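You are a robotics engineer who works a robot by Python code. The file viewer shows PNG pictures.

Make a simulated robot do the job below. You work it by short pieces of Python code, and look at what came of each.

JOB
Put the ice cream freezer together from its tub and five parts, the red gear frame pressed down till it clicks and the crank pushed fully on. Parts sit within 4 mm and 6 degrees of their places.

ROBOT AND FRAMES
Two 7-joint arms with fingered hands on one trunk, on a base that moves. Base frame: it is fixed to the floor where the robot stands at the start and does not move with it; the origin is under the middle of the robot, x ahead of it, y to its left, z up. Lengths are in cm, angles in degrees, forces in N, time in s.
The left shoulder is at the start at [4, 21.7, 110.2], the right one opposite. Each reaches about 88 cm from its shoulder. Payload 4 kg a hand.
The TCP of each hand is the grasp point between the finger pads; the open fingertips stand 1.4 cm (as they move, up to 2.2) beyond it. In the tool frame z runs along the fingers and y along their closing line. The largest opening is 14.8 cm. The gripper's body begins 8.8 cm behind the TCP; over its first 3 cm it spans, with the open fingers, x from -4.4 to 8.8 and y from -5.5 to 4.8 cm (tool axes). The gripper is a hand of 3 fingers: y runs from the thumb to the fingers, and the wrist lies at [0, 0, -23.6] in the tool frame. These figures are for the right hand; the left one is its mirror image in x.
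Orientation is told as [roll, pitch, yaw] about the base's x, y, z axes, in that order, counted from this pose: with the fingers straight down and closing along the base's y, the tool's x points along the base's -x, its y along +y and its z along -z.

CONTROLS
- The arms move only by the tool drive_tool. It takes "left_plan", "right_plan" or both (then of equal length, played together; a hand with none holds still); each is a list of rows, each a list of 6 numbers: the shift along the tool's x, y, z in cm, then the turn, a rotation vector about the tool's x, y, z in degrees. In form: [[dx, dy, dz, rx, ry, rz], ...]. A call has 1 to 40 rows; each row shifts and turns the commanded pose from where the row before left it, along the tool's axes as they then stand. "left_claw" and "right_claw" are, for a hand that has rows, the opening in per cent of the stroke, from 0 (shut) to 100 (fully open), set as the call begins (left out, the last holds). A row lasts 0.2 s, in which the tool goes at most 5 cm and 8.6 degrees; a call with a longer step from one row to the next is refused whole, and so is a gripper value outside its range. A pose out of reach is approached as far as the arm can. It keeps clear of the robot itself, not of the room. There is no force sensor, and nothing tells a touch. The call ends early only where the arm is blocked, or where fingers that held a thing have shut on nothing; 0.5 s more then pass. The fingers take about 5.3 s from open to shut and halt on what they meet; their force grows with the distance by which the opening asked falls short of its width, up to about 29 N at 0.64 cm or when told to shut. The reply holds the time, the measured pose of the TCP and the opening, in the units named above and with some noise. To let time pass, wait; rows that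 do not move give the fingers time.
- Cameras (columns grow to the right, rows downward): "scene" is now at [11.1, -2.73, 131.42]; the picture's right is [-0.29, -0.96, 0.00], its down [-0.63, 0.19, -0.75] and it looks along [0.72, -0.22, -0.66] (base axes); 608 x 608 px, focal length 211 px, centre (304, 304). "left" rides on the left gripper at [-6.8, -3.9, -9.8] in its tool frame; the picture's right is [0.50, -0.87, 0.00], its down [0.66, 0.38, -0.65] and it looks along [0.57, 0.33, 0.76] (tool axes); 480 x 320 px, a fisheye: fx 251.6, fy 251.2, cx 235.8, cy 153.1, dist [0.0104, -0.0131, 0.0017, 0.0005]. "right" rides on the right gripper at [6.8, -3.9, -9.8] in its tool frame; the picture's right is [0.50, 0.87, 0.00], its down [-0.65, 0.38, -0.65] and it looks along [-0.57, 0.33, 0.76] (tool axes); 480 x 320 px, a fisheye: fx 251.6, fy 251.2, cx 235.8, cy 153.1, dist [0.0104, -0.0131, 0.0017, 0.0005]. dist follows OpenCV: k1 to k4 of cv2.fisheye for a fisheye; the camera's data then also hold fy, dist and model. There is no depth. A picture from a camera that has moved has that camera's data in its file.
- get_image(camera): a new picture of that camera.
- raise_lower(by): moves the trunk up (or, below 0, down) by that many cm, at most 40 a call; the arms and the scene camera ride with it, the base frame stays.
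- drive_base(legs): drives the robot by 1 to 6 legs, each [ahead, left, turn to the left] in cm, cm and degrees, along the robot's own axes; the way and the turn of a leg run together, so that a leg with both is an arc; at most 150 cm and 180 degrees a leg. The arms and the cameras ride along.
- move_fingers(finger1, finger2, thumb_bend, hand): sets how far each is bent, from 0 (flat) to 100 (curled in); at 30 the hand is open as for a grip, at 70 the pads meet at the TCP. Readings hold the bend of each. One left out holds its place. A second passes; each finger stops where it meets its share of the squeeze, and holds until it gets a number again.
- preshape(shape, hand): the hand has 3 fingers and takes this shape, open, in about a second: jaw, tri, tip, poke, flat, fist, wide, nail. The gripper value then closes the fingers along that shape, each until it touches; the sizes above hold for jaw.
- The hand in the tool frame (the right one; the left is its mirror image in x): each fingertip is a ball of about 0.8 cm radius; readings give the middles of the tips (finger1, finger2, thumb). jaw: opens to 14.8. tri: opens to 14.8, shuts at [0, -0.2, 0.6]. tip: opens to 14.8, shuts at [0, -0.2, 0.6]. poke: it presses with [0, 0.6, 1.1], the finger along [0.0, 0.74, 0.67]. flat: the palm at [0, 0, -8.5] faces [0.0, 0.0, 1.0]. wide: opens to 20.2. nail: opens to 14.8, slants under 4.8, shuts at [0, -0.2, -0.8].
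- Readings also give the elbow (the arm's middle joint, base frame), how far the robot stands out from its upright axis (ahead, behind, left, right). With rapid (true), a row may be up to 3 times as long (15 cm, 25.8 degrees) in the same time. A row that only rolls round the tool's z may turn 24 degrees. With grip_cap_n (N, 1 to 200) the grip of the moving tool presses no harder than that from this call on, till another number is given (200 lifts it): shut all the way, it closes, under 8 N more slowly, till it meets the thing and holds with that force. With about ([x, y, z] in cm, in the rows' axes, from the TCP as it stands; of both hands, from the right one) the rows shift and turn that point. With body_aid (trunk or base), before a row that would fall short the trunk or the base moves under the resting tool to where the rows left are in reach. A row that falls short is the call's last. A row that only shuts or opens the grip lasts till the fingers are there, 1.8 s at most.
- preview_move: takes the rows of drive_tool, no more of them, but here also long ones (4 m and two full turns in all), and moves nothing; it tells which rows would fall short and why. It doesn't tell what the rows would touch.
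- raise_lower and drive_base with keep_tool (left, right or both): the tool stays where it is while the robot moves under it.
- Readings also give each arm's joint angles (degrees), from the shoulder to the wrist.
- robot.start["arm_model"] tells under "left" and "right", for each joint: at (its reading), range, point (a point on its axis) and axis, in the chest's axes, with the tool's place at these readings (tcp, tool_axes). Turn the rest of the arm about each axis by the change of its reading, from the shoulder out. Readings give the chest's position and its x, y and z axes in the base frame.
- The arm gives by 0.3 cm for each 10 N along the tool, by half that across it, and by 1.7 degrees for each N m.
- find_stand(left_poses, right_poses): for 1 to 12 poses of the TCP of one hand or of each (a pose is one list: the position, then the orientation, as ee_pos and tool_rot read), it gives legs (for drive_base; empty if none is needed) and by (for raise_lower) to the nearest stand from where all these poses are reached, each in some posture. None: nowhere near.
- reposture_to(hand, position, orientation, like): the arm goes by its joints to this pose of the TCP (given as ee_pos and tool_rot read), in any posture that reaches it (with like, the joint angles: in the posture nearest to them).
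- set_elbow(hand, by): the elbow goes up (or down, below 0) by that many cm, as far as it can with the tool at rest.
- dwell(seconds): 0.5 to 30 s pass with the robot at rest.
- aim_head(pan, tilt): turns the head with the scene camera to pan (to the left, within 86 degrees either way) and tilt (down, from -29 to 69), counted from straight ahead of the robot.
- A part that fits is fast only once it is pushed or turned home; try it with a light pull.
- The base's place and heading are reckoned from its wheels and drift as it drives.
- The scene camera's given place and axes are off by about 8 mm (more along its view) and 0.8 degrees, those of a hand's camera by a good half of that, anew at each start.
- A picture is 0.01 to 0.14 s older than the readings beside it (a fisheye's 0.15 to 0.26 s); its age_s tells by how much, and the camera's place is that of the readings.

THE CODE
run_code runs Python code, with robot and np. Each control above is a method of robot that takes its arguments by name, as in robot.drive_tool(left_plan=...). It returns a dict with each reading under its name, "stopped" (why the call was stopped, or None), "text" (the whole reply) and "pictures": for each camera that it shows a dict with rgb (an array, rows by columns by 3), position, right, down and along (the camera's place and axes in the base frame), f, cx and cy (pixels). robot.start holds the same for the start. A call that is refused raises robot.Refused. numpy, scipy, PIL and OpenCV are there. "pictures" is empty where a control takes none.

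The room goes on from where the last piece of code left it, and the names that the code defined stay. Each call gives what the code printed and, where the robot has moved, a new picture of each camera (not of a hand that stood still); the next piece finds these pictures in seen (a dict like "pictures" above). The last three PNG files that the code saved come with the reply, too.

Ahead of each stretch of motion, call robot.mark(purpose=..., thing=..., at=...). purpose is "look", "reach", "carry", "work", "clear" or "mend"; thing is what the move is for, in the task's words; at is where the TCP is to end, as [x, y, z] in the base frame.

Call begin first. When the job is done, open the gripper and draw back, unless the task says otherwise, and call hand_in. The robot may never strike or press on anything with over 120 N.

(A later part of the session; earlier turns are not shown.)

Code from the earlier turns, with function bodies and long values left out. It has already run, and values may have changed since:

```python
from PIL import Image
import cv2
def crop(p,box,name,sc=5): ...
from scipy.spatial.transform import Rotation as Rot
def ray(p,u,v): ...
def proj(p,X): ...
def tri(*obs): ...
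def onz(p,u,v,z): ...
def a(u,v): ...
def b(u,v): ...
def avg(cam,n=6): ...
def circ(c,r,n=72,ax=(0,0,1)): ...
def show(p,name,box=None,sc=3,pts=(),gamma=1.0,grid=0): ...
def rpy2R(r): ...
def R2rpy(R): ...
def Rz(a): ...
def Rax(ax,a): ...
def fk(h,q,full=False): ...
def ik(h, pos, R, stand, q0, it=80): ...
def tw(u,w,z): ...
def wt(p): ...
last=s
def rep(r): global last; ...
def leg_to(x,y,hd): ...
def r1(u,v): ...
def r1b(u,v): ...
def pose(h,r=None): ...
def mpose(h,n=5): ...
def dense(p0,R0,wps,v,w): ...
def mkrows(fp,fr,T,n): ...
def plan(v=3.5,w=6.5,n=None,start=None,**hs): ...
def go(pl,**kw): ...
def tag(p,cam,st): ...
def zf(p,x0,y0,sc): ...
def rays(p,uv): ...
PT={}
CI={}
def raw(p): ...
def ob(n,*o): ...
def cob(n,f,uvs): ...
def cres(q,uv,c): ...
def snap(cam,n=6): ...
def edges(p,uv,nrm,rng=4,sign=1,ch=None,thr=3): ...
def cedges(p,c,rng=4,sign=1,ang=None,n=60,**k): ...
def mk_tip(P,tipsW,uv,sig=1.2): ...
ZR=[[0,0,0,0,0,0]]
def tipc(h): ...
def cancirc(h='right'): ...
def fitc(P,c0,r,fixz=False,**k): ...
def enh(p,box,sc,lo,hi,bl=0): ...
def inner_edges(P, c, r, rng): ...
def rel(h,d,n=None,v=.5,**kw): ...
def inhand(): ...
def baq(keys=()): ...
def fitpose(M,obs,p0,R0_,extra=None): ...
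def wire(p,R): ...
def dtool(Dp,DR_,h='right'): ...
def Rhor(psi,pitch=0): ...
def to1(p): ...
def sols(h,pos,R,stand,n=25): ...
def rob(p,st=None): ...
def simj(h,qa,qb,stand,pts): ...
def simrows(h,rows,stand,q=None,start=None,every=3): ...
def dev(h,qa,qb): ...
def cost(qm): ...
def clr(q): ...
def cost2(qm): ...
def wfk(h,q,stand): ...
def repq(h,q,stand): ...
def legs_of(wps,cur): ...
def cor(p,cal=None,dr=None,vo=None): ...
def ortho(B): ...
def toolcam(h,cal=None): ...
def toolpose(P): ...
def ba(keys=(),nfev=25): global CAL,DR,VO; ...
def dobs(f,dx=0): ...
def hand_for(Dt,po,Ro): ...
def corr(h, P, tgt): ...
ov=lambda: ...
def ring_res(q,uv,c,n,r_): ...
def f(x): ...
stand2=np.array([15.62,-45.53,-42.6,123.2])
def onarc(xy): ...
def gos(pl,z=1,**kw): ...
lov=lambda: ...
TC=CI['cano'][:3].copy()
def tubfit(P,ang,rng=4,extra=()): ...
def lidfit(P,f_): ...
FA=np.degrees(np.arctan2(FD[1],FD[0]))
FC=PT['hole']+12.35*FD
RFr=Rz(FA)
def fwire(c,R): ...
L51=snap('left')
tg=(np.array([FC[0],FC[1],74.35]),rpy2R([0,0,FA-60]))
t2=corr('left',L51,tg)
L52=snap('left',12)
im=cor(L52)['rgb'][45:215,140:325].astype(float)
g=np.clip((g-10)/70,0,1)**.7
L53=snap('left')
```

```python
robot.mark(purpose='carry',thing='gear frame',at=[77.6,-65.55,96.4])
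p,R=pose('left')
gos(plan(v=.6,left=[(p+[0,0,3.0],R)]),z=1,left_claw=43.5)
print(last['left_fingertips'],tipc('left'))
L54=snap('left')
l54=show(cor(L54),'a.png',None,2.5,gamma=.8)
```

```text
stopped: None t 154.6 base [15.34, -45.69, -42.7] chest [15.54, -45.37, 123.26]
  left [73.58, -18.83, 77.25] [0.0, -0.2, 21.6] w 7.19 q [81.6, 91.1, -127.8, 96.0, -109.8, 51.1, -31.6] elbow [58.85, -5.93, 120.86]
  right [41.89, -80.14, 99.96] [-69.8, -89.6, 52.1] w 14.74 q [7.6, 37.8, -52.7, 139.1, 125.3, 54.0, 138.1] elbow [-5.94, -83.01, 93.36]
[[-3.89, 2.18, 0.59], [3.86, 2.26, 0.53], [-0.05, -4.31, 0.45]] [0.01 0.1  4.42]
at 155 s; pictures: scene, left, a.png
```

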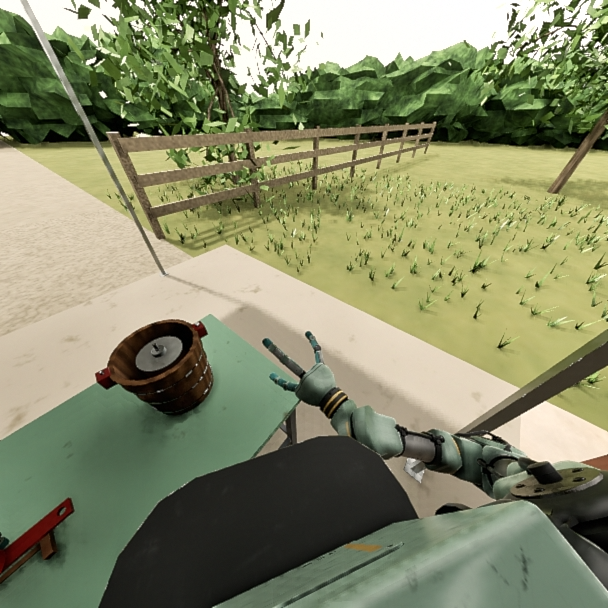

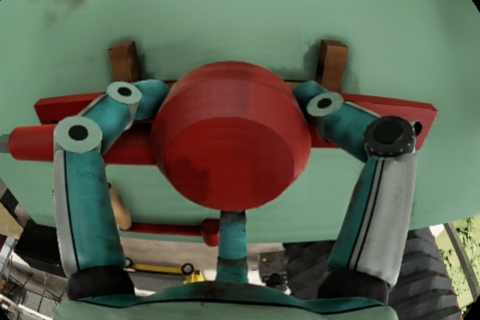

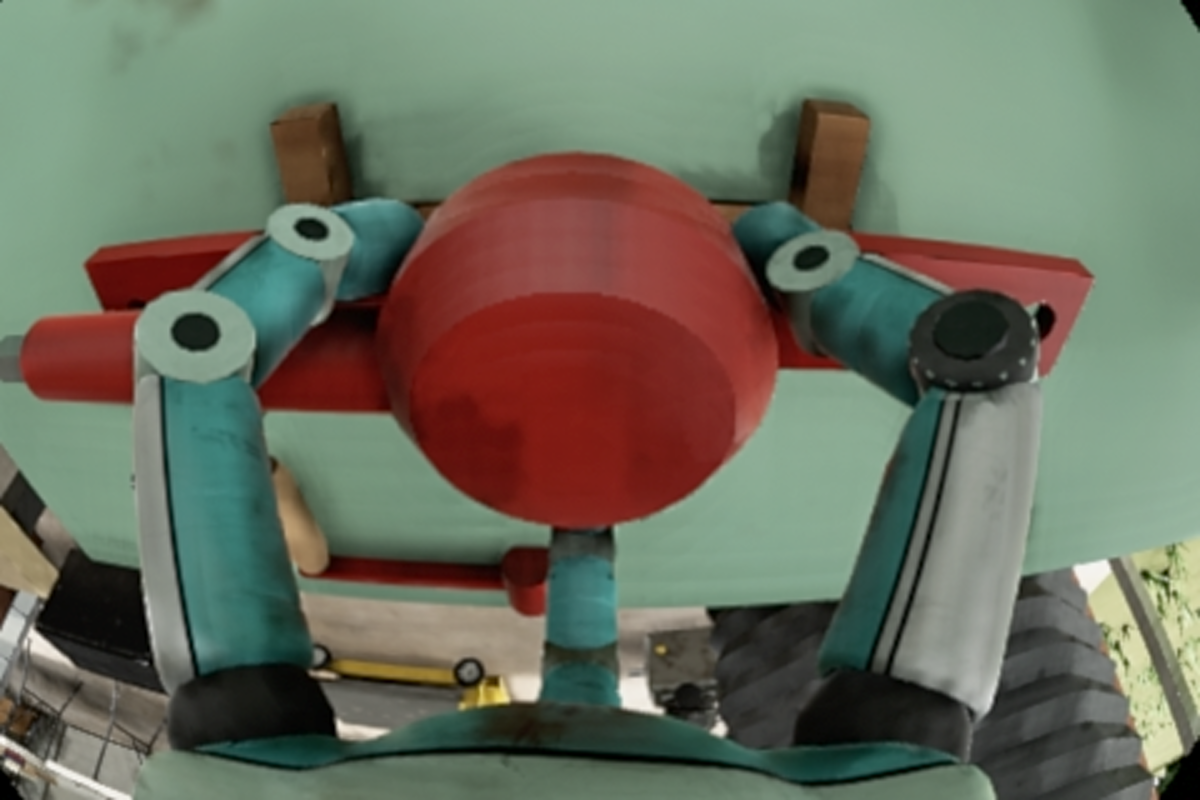

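```python
dL=PT['pinL']-PT['pinR'];LA=np.degrees(np.arctan2(dL[1],dL[0]));LD=np.array([np.cos(np.radians(LA)),np.sin(np.radians(LA)),0]);PM=(PT['pinL']+PT['pinR'])/2;print(LA,PM)
Rt=rpy2R([0,0,LA-60])
pl=plan(v=3.0,left=[(np.array([73.8,-21,92.]),rpy2R([0,0,20.5])),(np.array([75,-33,101.5]),rpy2R([0,0,18.5])),(np.array([76.8,-55,102.5]),rpy2R([0,0,15.5])),(np.array([PM[0],PM[1],101.]),Rt)])
simrows('left',pl['left_plan'],stand2,every=2)
print(robot.preview_move(**pl)['text'][:600])
print([ (j['range']) for j in robot.start['arm_model']['left']['joints']] if 'joints' in robot.start['arm_model']['left'] else robot.start['arm_model']['left'].keys())
```

```text
74.10395489357143 [ 77.61 -65.56  94.4 ]
1 [ 74. -19.  81.] [  85.   96. -123.  100. -114.   62.  -36.] 0.0 [ 57.  -4. 122.]
3 [ 74. -20.  87.] [  88.  101. -112.  106. -119.   79.  -42.] 0.0 [ 55.  -3. 122.]
5 [ 74. -21.  92.] [  89.  102. -104.  109. -122.   92.  -46.] 0.0 [ 54.  -2. 122.]
7 [ 74. -25.  97.] [  91.   99.  -96.  111. -124.  103.  -47.] 0.0 [ 56.  -3. 123.]
9 [ 75. -30. 101.] [  93.   91.  -91.  112. -126.  112.  -45.] 0.0 [ 59.  -7. 123.]
11 [ 75. -35. 102.] [  94.   83.  -90.  110. -126.  114.  -40.] 0.0 [ 63. -11. 124.]
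13 [ 76. -41. 102.] [  94.   75.  -90.  107. -126.  114.  -35.] 0.0 [ 66. -15. 124.]
15 [ 76. -47. 102.] [  93.   65.  -89.  102. -126.  114.  -32.] 0.0 [ 68. -21. 124.]
17 [ 77. -53. 102.] [  93.   56.  -89.   94. -126.  114.  -31.] 0.0 [ 69. -27. 124.]
19 [ 77. -59. 102.] [  92.   47.  -89.   85. -126.  113.  -32.] 0.0 [ 70. -32. 124.]
21 [ 78. -64. 101.] [  91.   38.  -89.   75. -126.  112.  -33.] 0.0 [ 69. -38. 124.]
22 [ 78. -66. 101.] [  91.   36.  -90.   72. -126.  112.  -34.] 0.0 [ 69. -39. 124.]
every row is in reach
left fingertips at the last pose, as now bent (base frame): [[80.8, -62.5, 100.4], [73.3, -64.4, 100.4], [78.6, -69.8, 100.5]]
dict_keys(['at', 'range', 'point', 'axis', 'slides', 'tcp', 'tool_axes'])
at 155 s; pictures: scene
```

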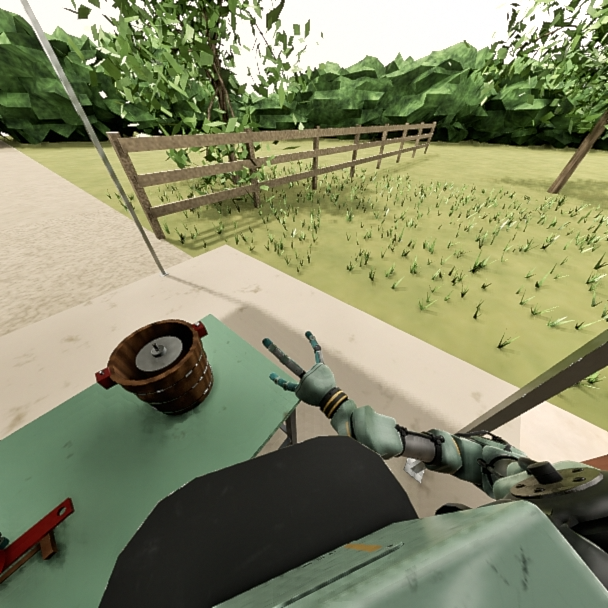

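```python
gos(pl,z=2)
L55=snap('left');S55=snap('scene');R55=snap('right')
l55=show(cor(L55),'a.png',None,2.5,gamma=.8,pts=[PT['pinL'],PT['pinR']])
s55=show(cor(S55),'b.png',(60,270,220,410),7,gamma=.8,pts=[PT['pinL'],PT['pinR'],PT['stop']])
r55=show(cor(R55),'c.png',(240,0,480,220),5,gamma=.7,pts=[PT['pinL'],PT['pinR'],PT['stop']])
```

```text
stopped: None t 160.3 base [15.34, -45.69, -42.7] chest [15.52, -45.56, 123.14]
  left [77.64, -65.87, 100.78] [0.0, -0.1, 14.1] w 7.2 q [90.6, 36.6, -88.4, 72.6, -127.0, 112.3, -33.9] elbow [69.01, -39.05, 123.41]
  right [41.8, -80.06, 99.93] [-69.2, -89.5, 51.5] w 14.74 q [7.3, 37.7, -52.5, 139.4, 125.3, 54.0, 137.8] elbow [-6.04, -82.9, 92.98]
at 160 s; pictures: scene, left, a.png, b.png, c.png
```

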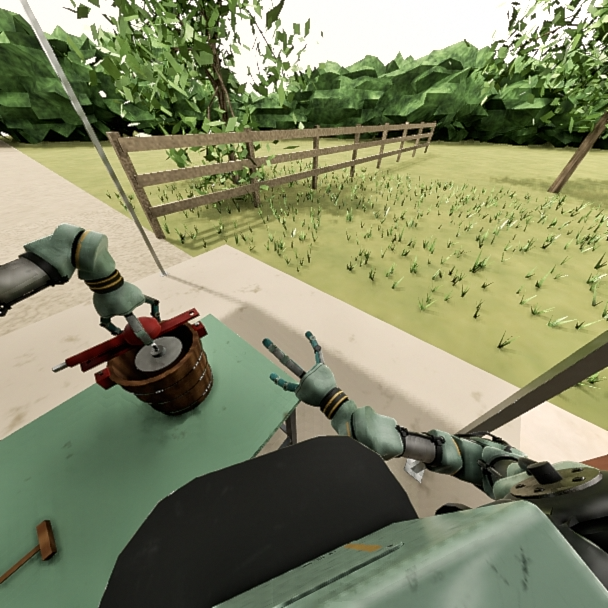

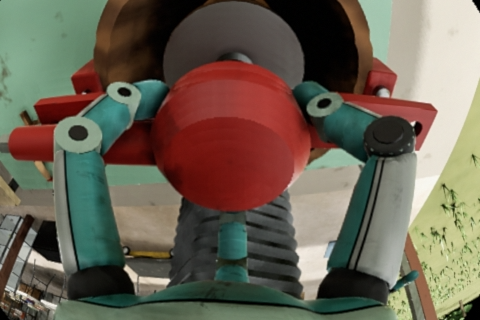

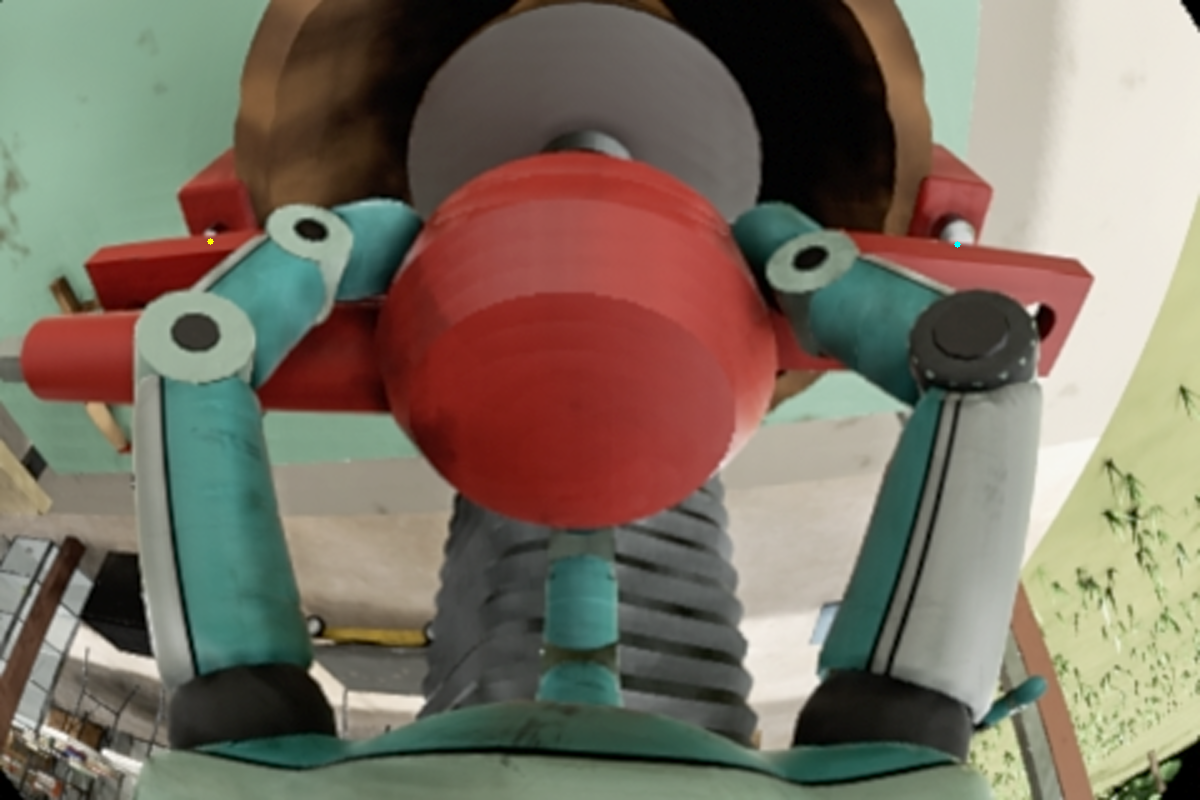

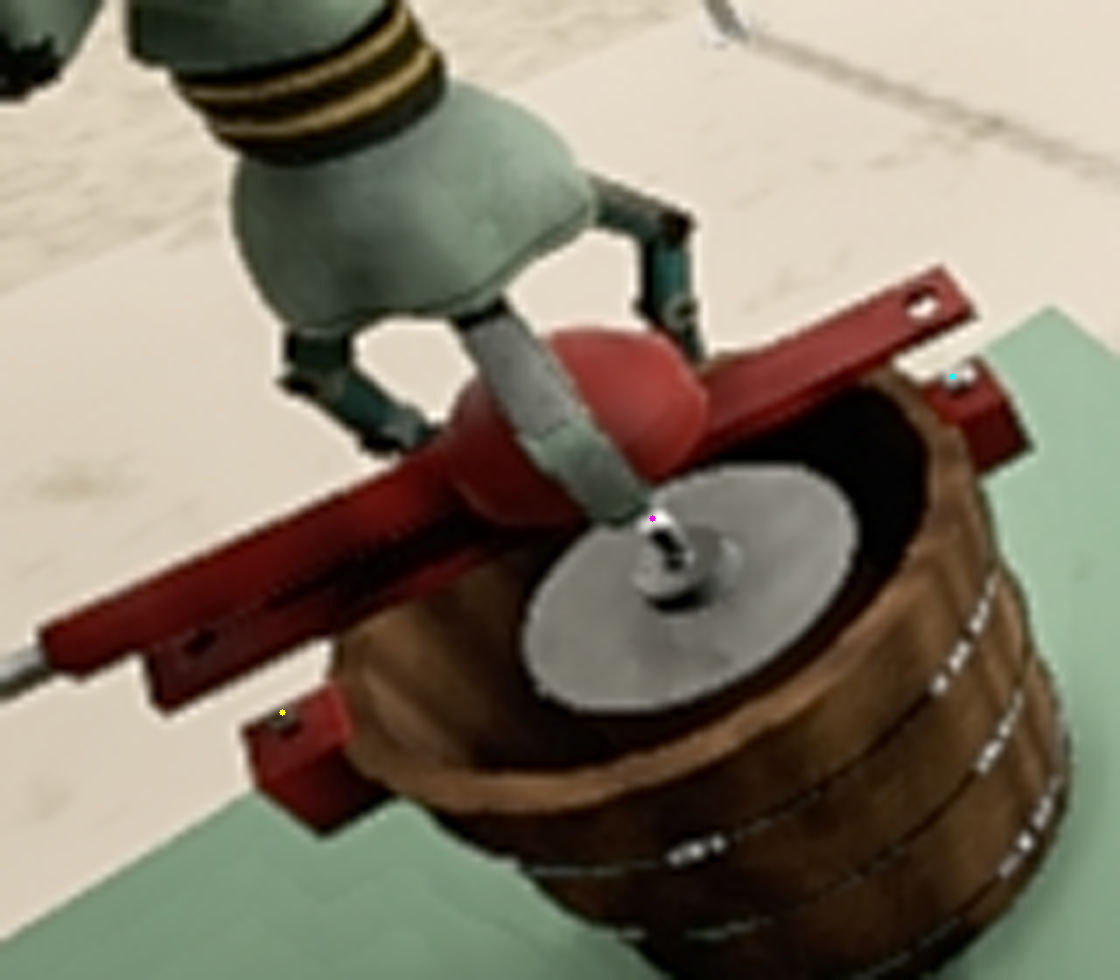

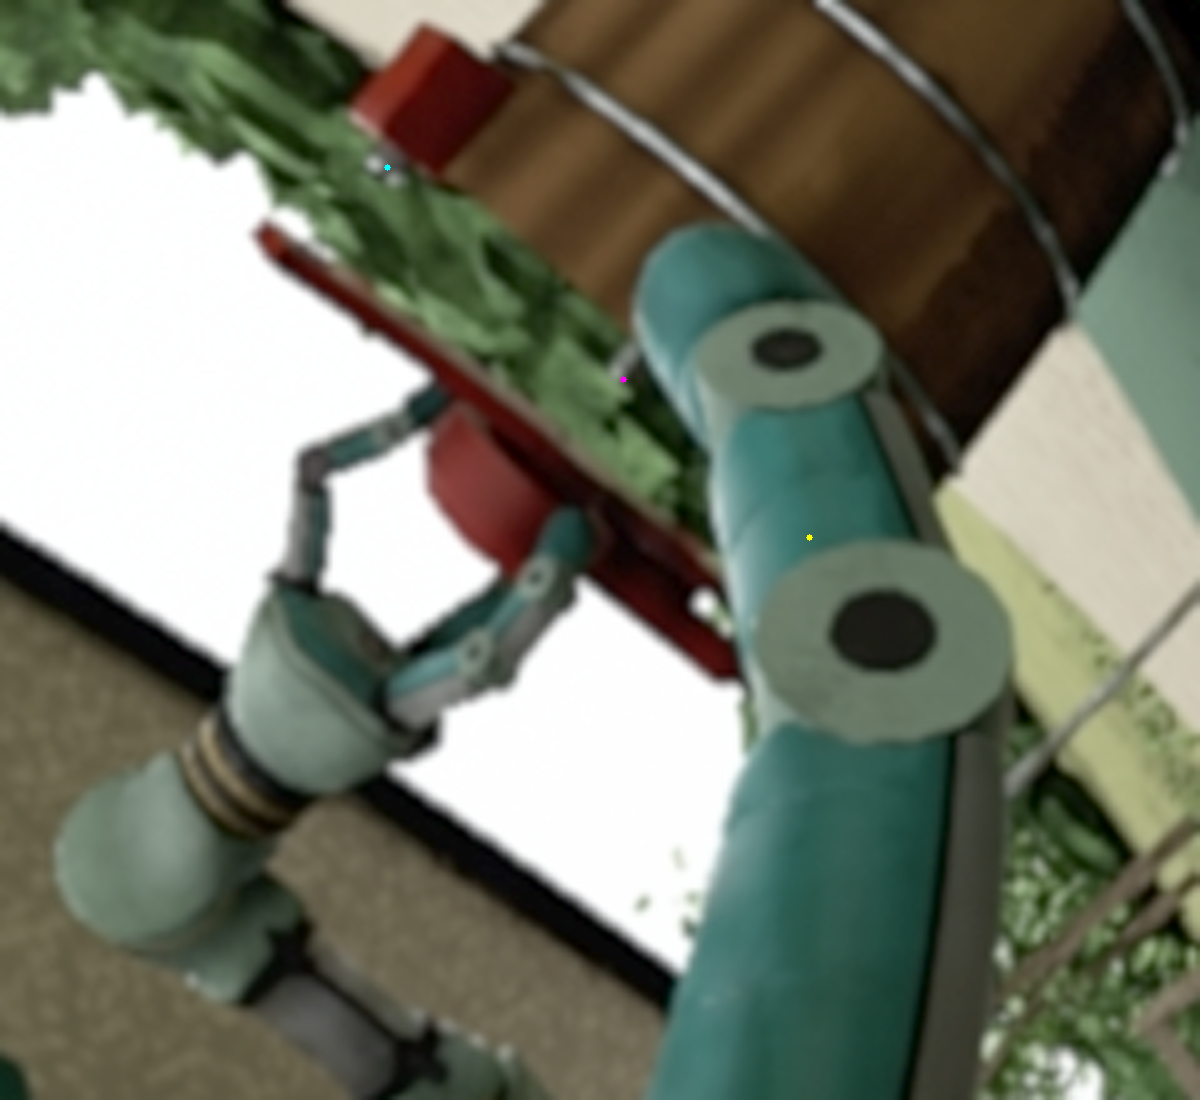

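```python
L55=snap('left',14)
za=show(cor(L55),'a.png',(0,50,130,180),8,gamma=.65)
zb=show(cor(L55),'b.png',(335,45,455,165),9,gamma=.8)
for k in ['hole','fRf','fRn','fLf','fLn','shaft']: print(k,RFr.T@(PT[k]-FC))
RL=Rz(LA)
for k in ['pinR','pinL','lugR1','lugR2','lugL1','lugL2','lugRb','lugLb','stop']: print(k,RL.T@(PT[k]-PM))
print(toolpose(L55)[0],R2rpy(toolpose(L55)[1]))
```

```text
hole [-12.35  -0.     0.  ]
fRf [-14.06  -1.81  -0.41]
fRn [-14.03   1.92  -0.27]
fLf [14.1  -1.81  0.02]
fLn [13.95  1.74 -0.06]
shaft [17.61 -0.08  2.14]
pinR [-12.34   0.     0.03]
pinL [12.34 -0.   -0.03]
lugR1 [-13.8    1.63  -0.83]
lugR2 [-13.85  -1.76  -0.99]
lugL1 [13.88  1.67 -0.97]
lugL2 [13.84 -1.56 -0.93]
lugRb [-14.03   1.21  -5.05]
lugLb [13.77  1.64 -4.79]
stop [-0.16  0.14  0.56]
[ 77.83 -65.81 100.74] [ 0.01 -0.1  14.23]
at 160 s; pictures: a.png, b.png
```

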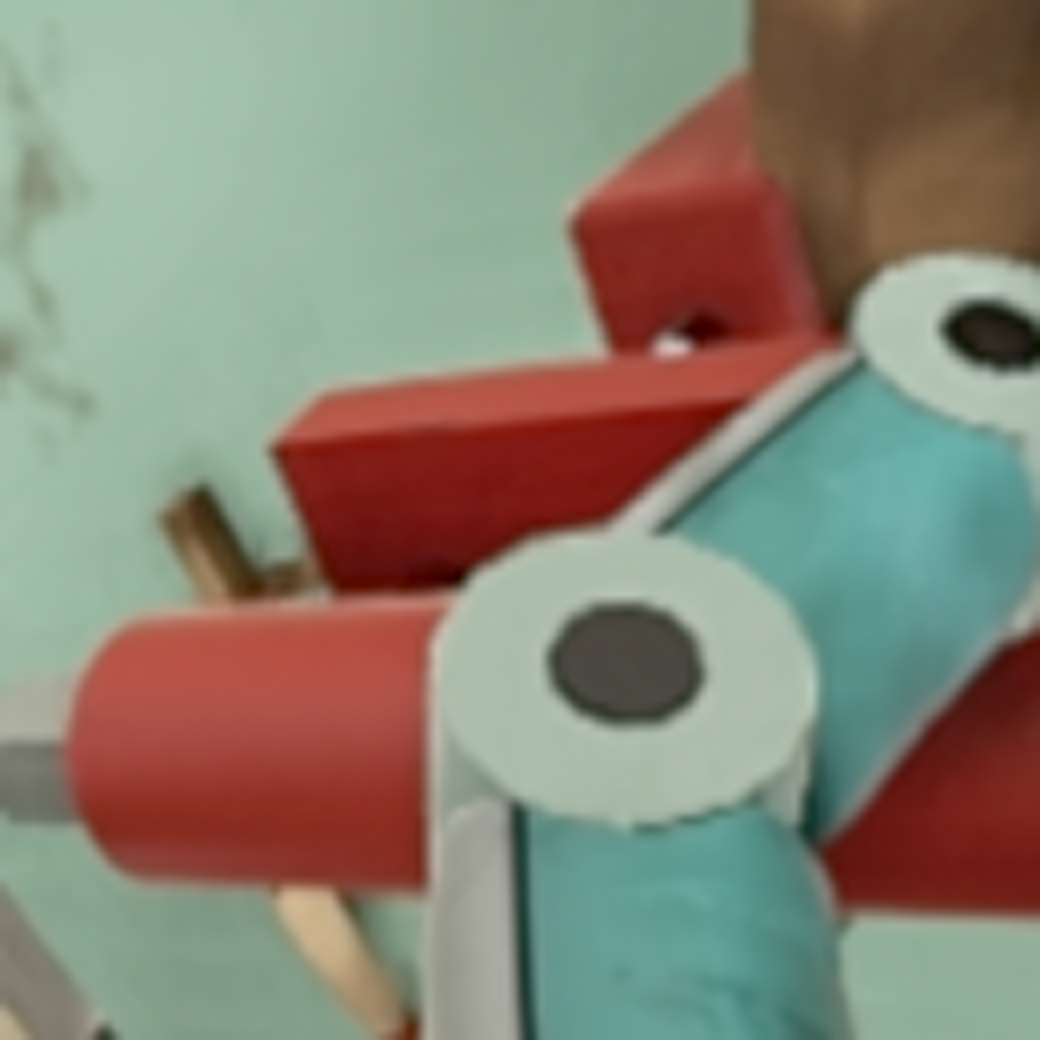

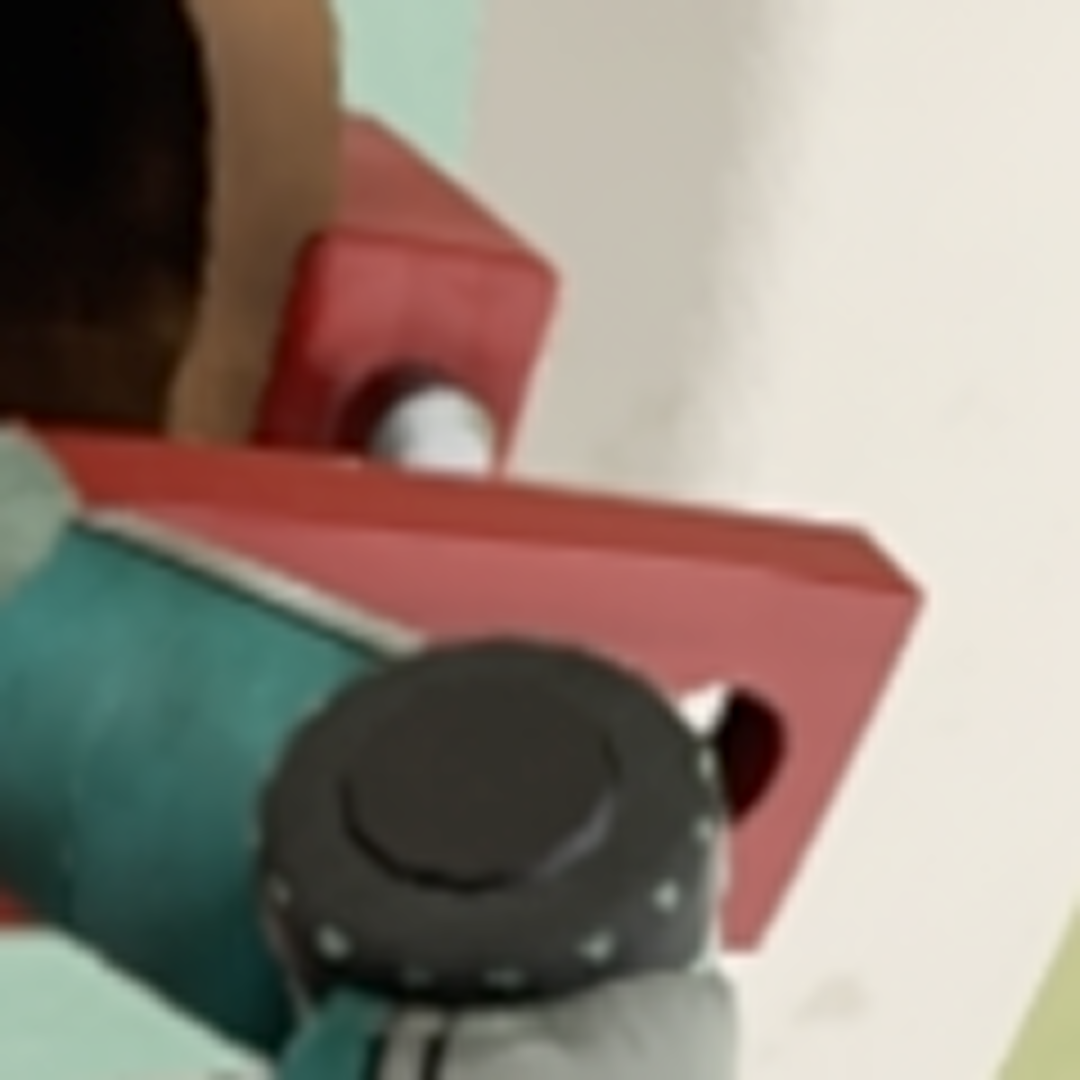

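```python
HL=14.05;HW=1.8;TH=1.0
MF={'Lf':np.array([HL,-HW,0]),'Lfb':np.array([HL,-HW,-TH]),'Rf':np.array([-HL,-HW,0]),'Rfb':np.array([-HL,-HW,-TH]),'Rn':np.array([-HL,HW,0]),'Ln':np.array([HL,HW,0]),'hR':np.array([-12.35,0,0]),'hL':np.array([12.35,0,0])}
obsF=[('Lf',za(268,447)),('Lfb',za(320,394)),('Rf',zb(928,597)),('Rfb',zb(860,527)),('Rn',zb(757,951))]
pt_,Rt_=toolpose(L55)
p53,R53=toolpose(L53);D0=(R53.T@(FC-p53),R53.T@RFr);print('table-derived in-hand',D0[0])
p0=pt_+Rt_@D0[0];R0=Rt_@D0[1]
print('prior',p0,RL.T@(p0-PM),Rot.from_matrix(RL.T@R0).as_rotvec(degrees=True))
pf,Rf=fitpose(MF,obsF,p0,R0,extra=lambda p,R:[Rot.from_matrix(R0.T@R).as_rotvec(degrees=True)[0]*1.0])
print('fit',pf,RL.T@(pf-PM),Rot.from_matrix(RL.T@Rf).as_rotvec(degrees=True))
def box3(c,R,x,y,z,n=14):
    o=[]
    for a in x:
        for b in y: o.append(np.linspace([a,b,z[0]],[a,b,z[1]],n))
        for b in z: o.append(np.linspace([a,y[0],b],[a,y[1],b],n))
    for a in y:
        for b in z: o.append(np.linspace([x[0],a,b],[x[1],a,b],int(n*max(1,(x[1]-x[0])/5))))
    return np.concatenate(o)@R.T+c
def fw2(c,R):
    return np.concatenate([box3(c,R,(-HL,HL),(-HW,HW),(-TH,0)),circ(c+R@MF['hR'],.75,24,R[:,2]),circ(c+R@MF['hL'],.5,24,R[:,2]),circ(c+R@[0,0,4],2.95,50,R[:,2]),circ(c+R@[0,0,2.55],3.9,60,R[:,2])])
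def lw(o=np.zeros(3),R=None):
    R=RL if R is None else R;c=PM+o
    return np.concatenate([box3(c,R,(11.3,13.85),(-1.65,1.65),(-4.9,-.92)),box3(c,R,(-13.85,-11.3),(-1.65,1.65),(-4.9,-.92)),circ(c+R@[-12.35,0,0],.6,20),circ(c+R@[12.35,0,0],.35,16)])
show(cor(L55),'a.png',None,2.8,gamma=.7,pts=[fw2(pf,Rf),lw(),circ(TC if len(TC)==3 else np.r_[TC,93.48],11.37,150)])
show(cor(S55),'b.png',(60,270,220,410),7,gamma=.7,pts=[fw2(pf,Rf),lw()])
show(cor(R55),'c.png',(270,0,400,140),8,gamma=.7,pts=[fw2(pf,Rf),lw()])
for o in (za(570,220),zb(560,275)): print(RL.T@(onz(*o,93.48)-PM))
print(CI)
```

```text
table-derived in-hand [0.11 0.06 1.95]
prior [ 77.71 -65.77  98.79] [-0.17 -0.16  4.39] [0.19 0.05 0.01]
res [-0.5  0.4  0.6 -0.3 -0.  -0.1  0.1  0.1 -0.1  0.   0. ]
fit [ 77.61 -65.87  98.92] [-0.3  -0.08  4.52] [ 0.22 -0.1  -0.59]
[13.8  -1.55 -0.92]
[-13.8   -1.77  -0.92]
{'can': array([91.94,  4.  , 88.28,  5.46]), 'plate': array([ 77.59, -65.56,  72.23,   4.6 ]), 'rim': array([ 77.6 , -65.56,  93.45,   9.98]), 'can2': array([90.81,  3.34, 88.27,  5.47]), 'cup2': array([90.82,  3.33, 71.92,  1.3 ]), 'rimo': array([ 77.61, -65.53,  93.46,  11.37]), 'cup': array([ 77.64, -65.69,  74.41,   1.33]), 'cano': array([ 77.59, -65.6 ,  90.77,   5.83]), 'knob': array([70.77,  9.39, 72.47,  1.74]), 'lido': array([70.77,  9.38, 71.07,  6.11]), 'dome': array([ 73.36, -18.87,  74.26,   4.1 ]), 'dome2': array([ 73.46, -19.06,  76.5 ,   3.2 ])}
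at 160 s; pictures: a.png, b.png, c.png
```

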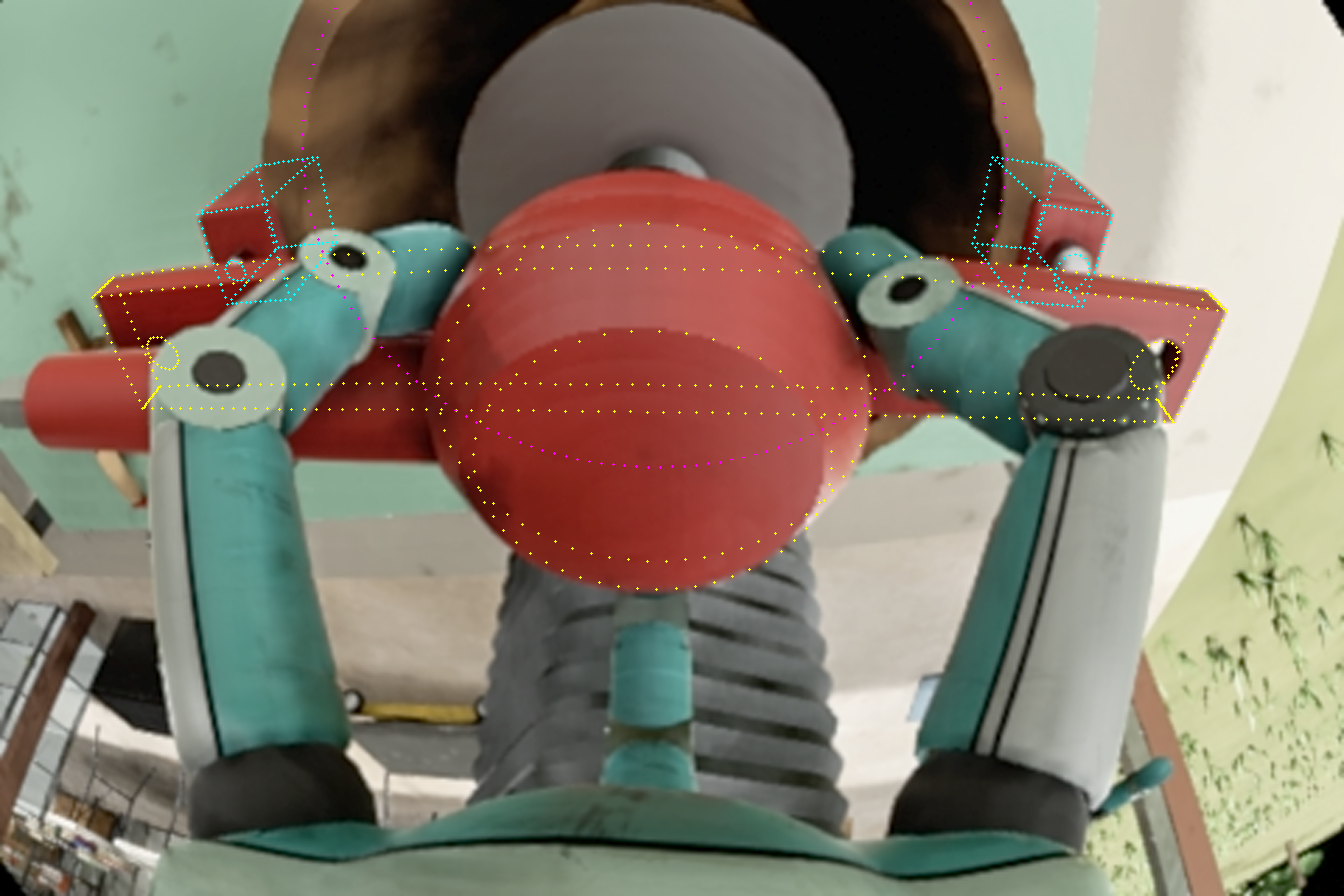

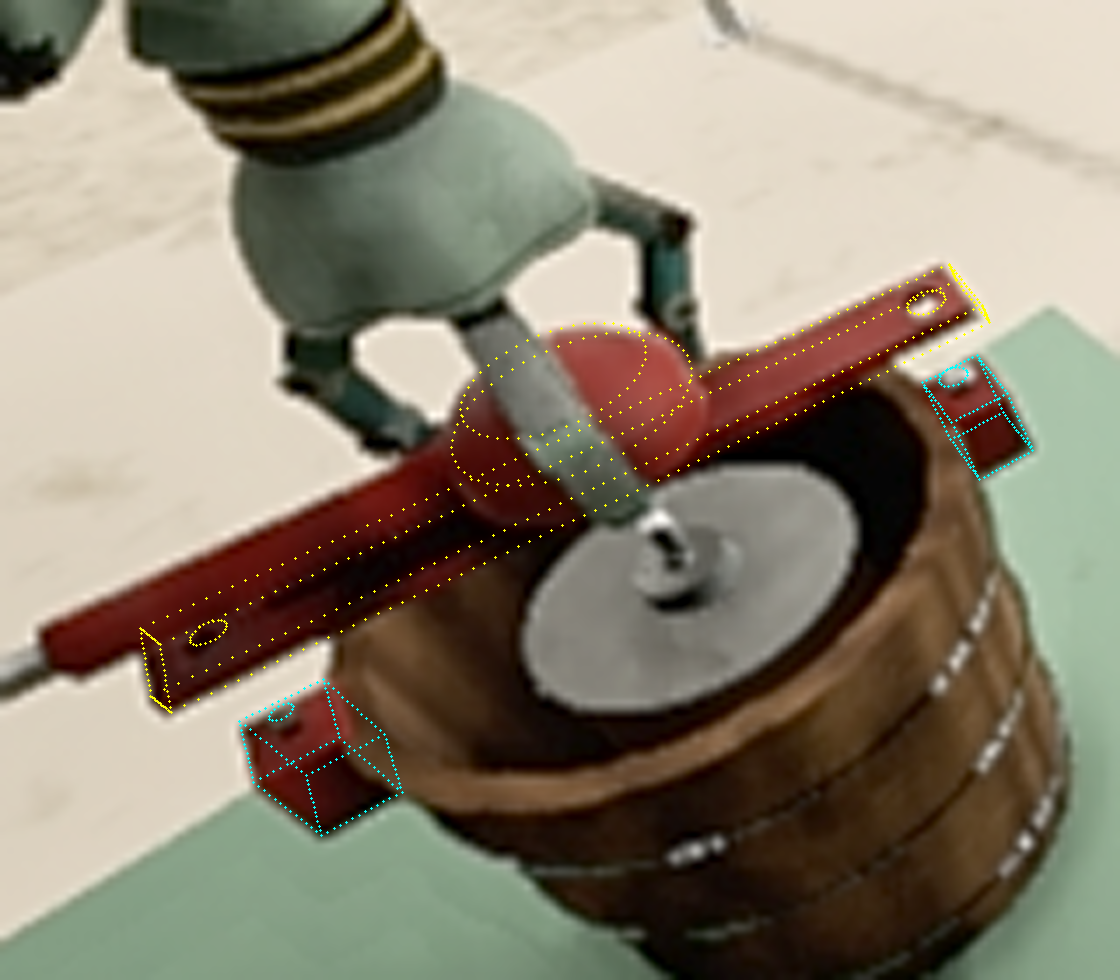

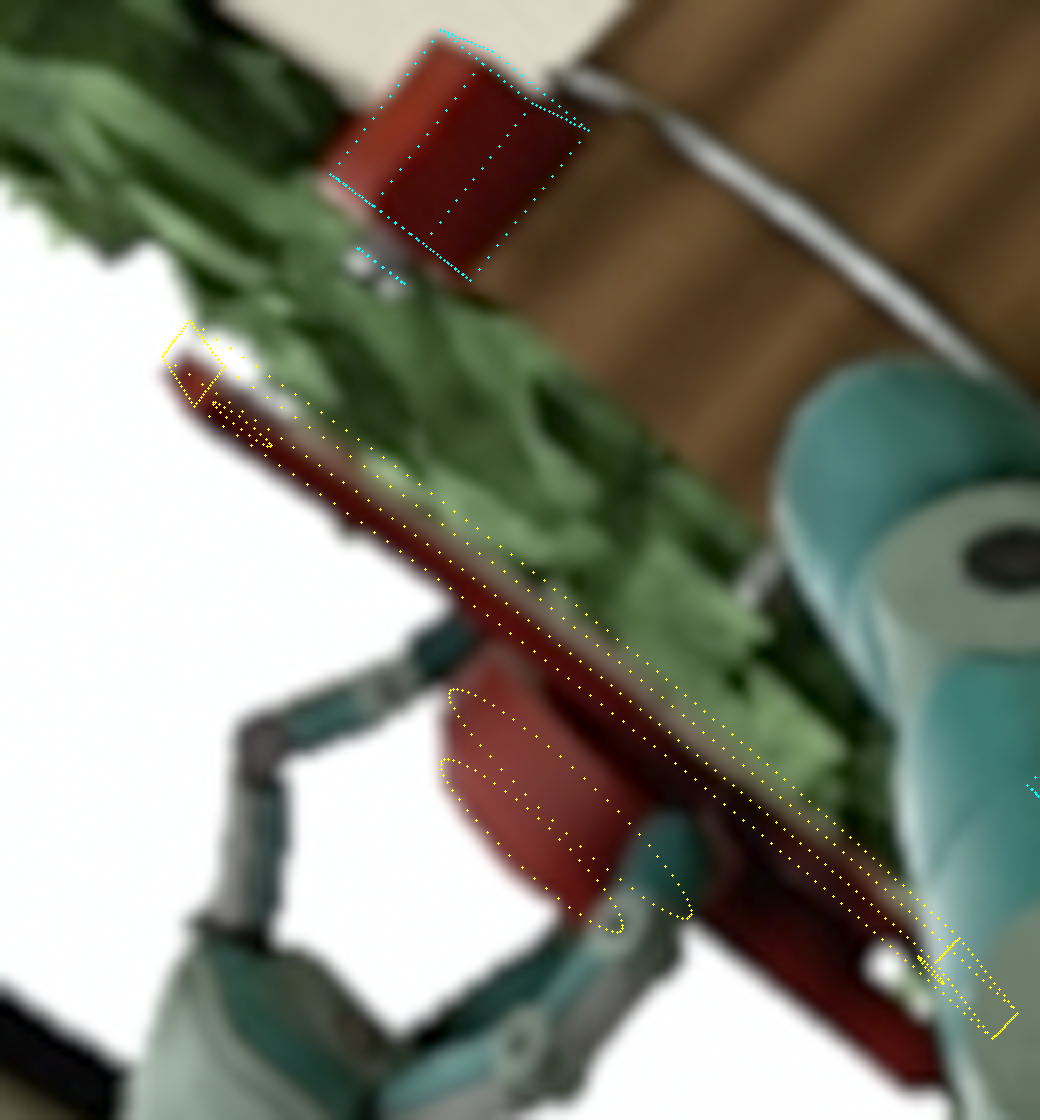

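```python
def mv(h,d,rv=(0,0,0),n=4,z=2,**kw):
    p,R=pose(h);return gos(plan(n=n,**{h:[(p+np.array(d,float),Rot.from_rotvec(np.radians(rv)).as_matrix()@R)]}),z=z,**kw)
DF=(Rt_.T@(pf-pt_),Rt_.T@Rf)
mv('left',RL@[.3,.07,-2.6],RL@[0,.1,1.0],n=4)
def look(tagn,o=np.zeros(3)):
    L=snap('left',12);S=snap('scene');R_=snap('right')
    p,R=toolpose(L);c=p+R@DF[0];Rr=R@DF[1];print('frame',RL.T@(c-PM),Rot.from_matrix(RL.T@Rr).as_rotvec(degrees=True))
    a=show(cor(L),'t1.png',(10,55,110,145),7,gamma=.65);b=show(cor(L),'t2.png',(355,55,455,145),7,gamma=.8)
    show(cor(L),'t3.png',(10,55,110,145),7,gamma=.65,pts=[fw2(c,Rr),lw(o)]);show(cor(L),'t4.png',(355,55,455,145),7,gamma=.8,pts=[fw2(c,Rr),lw(o)])
    I=lambda n:np.array(Image.open(n))
    Image.fromarray(np.vstack([np.hstack([I('t1.png'),I('t2.png')]),np.hstack([I('t3.png'),I('t4.png')])])).save('a.png')
    s=show(cor(S),'b.png',(60,280,220,410),7,gamma=.7);r=show(cor(R_),'c.png',(280,0,400,120),8,gamma=.7)
    return L,S,R_,(lambda u,v:a(u,v) if u<700 else b(u-700,v)),s,r
L56,S56,R56,l56,s56,r56=look(56)
```

```text
stopped: None t 161.6 base [15.34, -45.69, -42.7] chest [15.53, -45.56, 123.14]
  left [77.62, -65.17, 98.39] [-0.2, 0.3, 15.4] w 7.2 q [87.7, 37.5, -87.7, 73.6, -127.2, 109.6, -31.6] elbow [68.87, -38.65, 121.94]
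  right [41.81, -80.06, 99.94] [-69.5, -89.5, 51.9] w 14.74 q [7.3, 37.7, -52.5, 139.4, 125.3, 54.0, 137.8] elbow [-6.04, -82.9, 92.98]
Traceback (most recent call last):
  File "code105", line 14, in <module>
    L56,S56,R56,l56,s56,r56=look(56)
                            ~~~~^^^^
  File "code105", line 7, in look
    p,R=toolpose(L);c=p+R@DF[0];Rr=R@DF[1];print('frame',RL.T@(c-PM),Rot.from_matrix(RL.T@Rr).as_rotvec(degrees=True))
        ~~~~~~~~^^^
  File "code66", line 16, in toolpose
    q=cor(P);t=toolcam(q['cam']);R=ortho(np.c_[q['right'],q['down'],q['along']]@np.c_[t['right'],t['down'],t['along']].T);return q['position']-R@t['position'],R
               ~~~~~~~^^^^^^^^^^
  File "code66", line 14, in toolcam
    c=(cal or CAL)[h];B=MNT[h][1];q=dict(R0);pos=MNT[h][0]+B@c[:3];B=B@cv2.Rodrigues(np.radians(c[3:]))[0];q.update(position=pos,right=B[:,0],down=B[:,1],along=B[:,2]);return q
                                    ~~~~^^^^
ValueError: dictionary update sequence element #0 has length 3; 2 is required
at 162 s; pictures: scene, left
```

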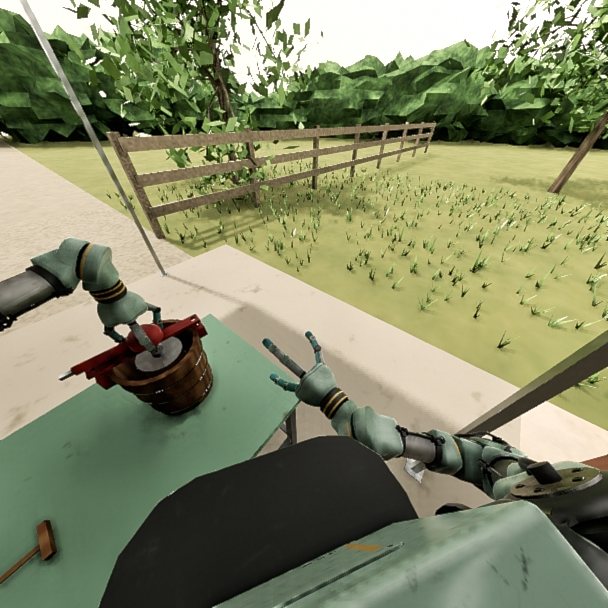

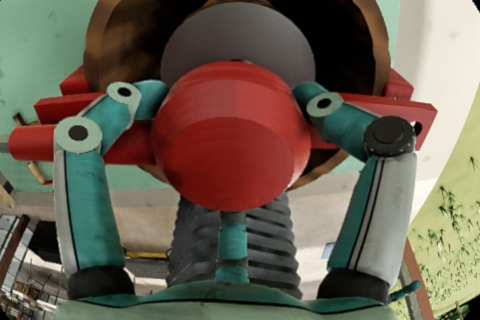

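```python
R0=dict(raw(R55))
L56,S56,R56,l56,s56,r56=look(56)
```

```text
frame [0.07 0.02 2.02] [0.42 0.3  0.3 ]
at 162 s; pictures: a.png, b.png, c.png
```

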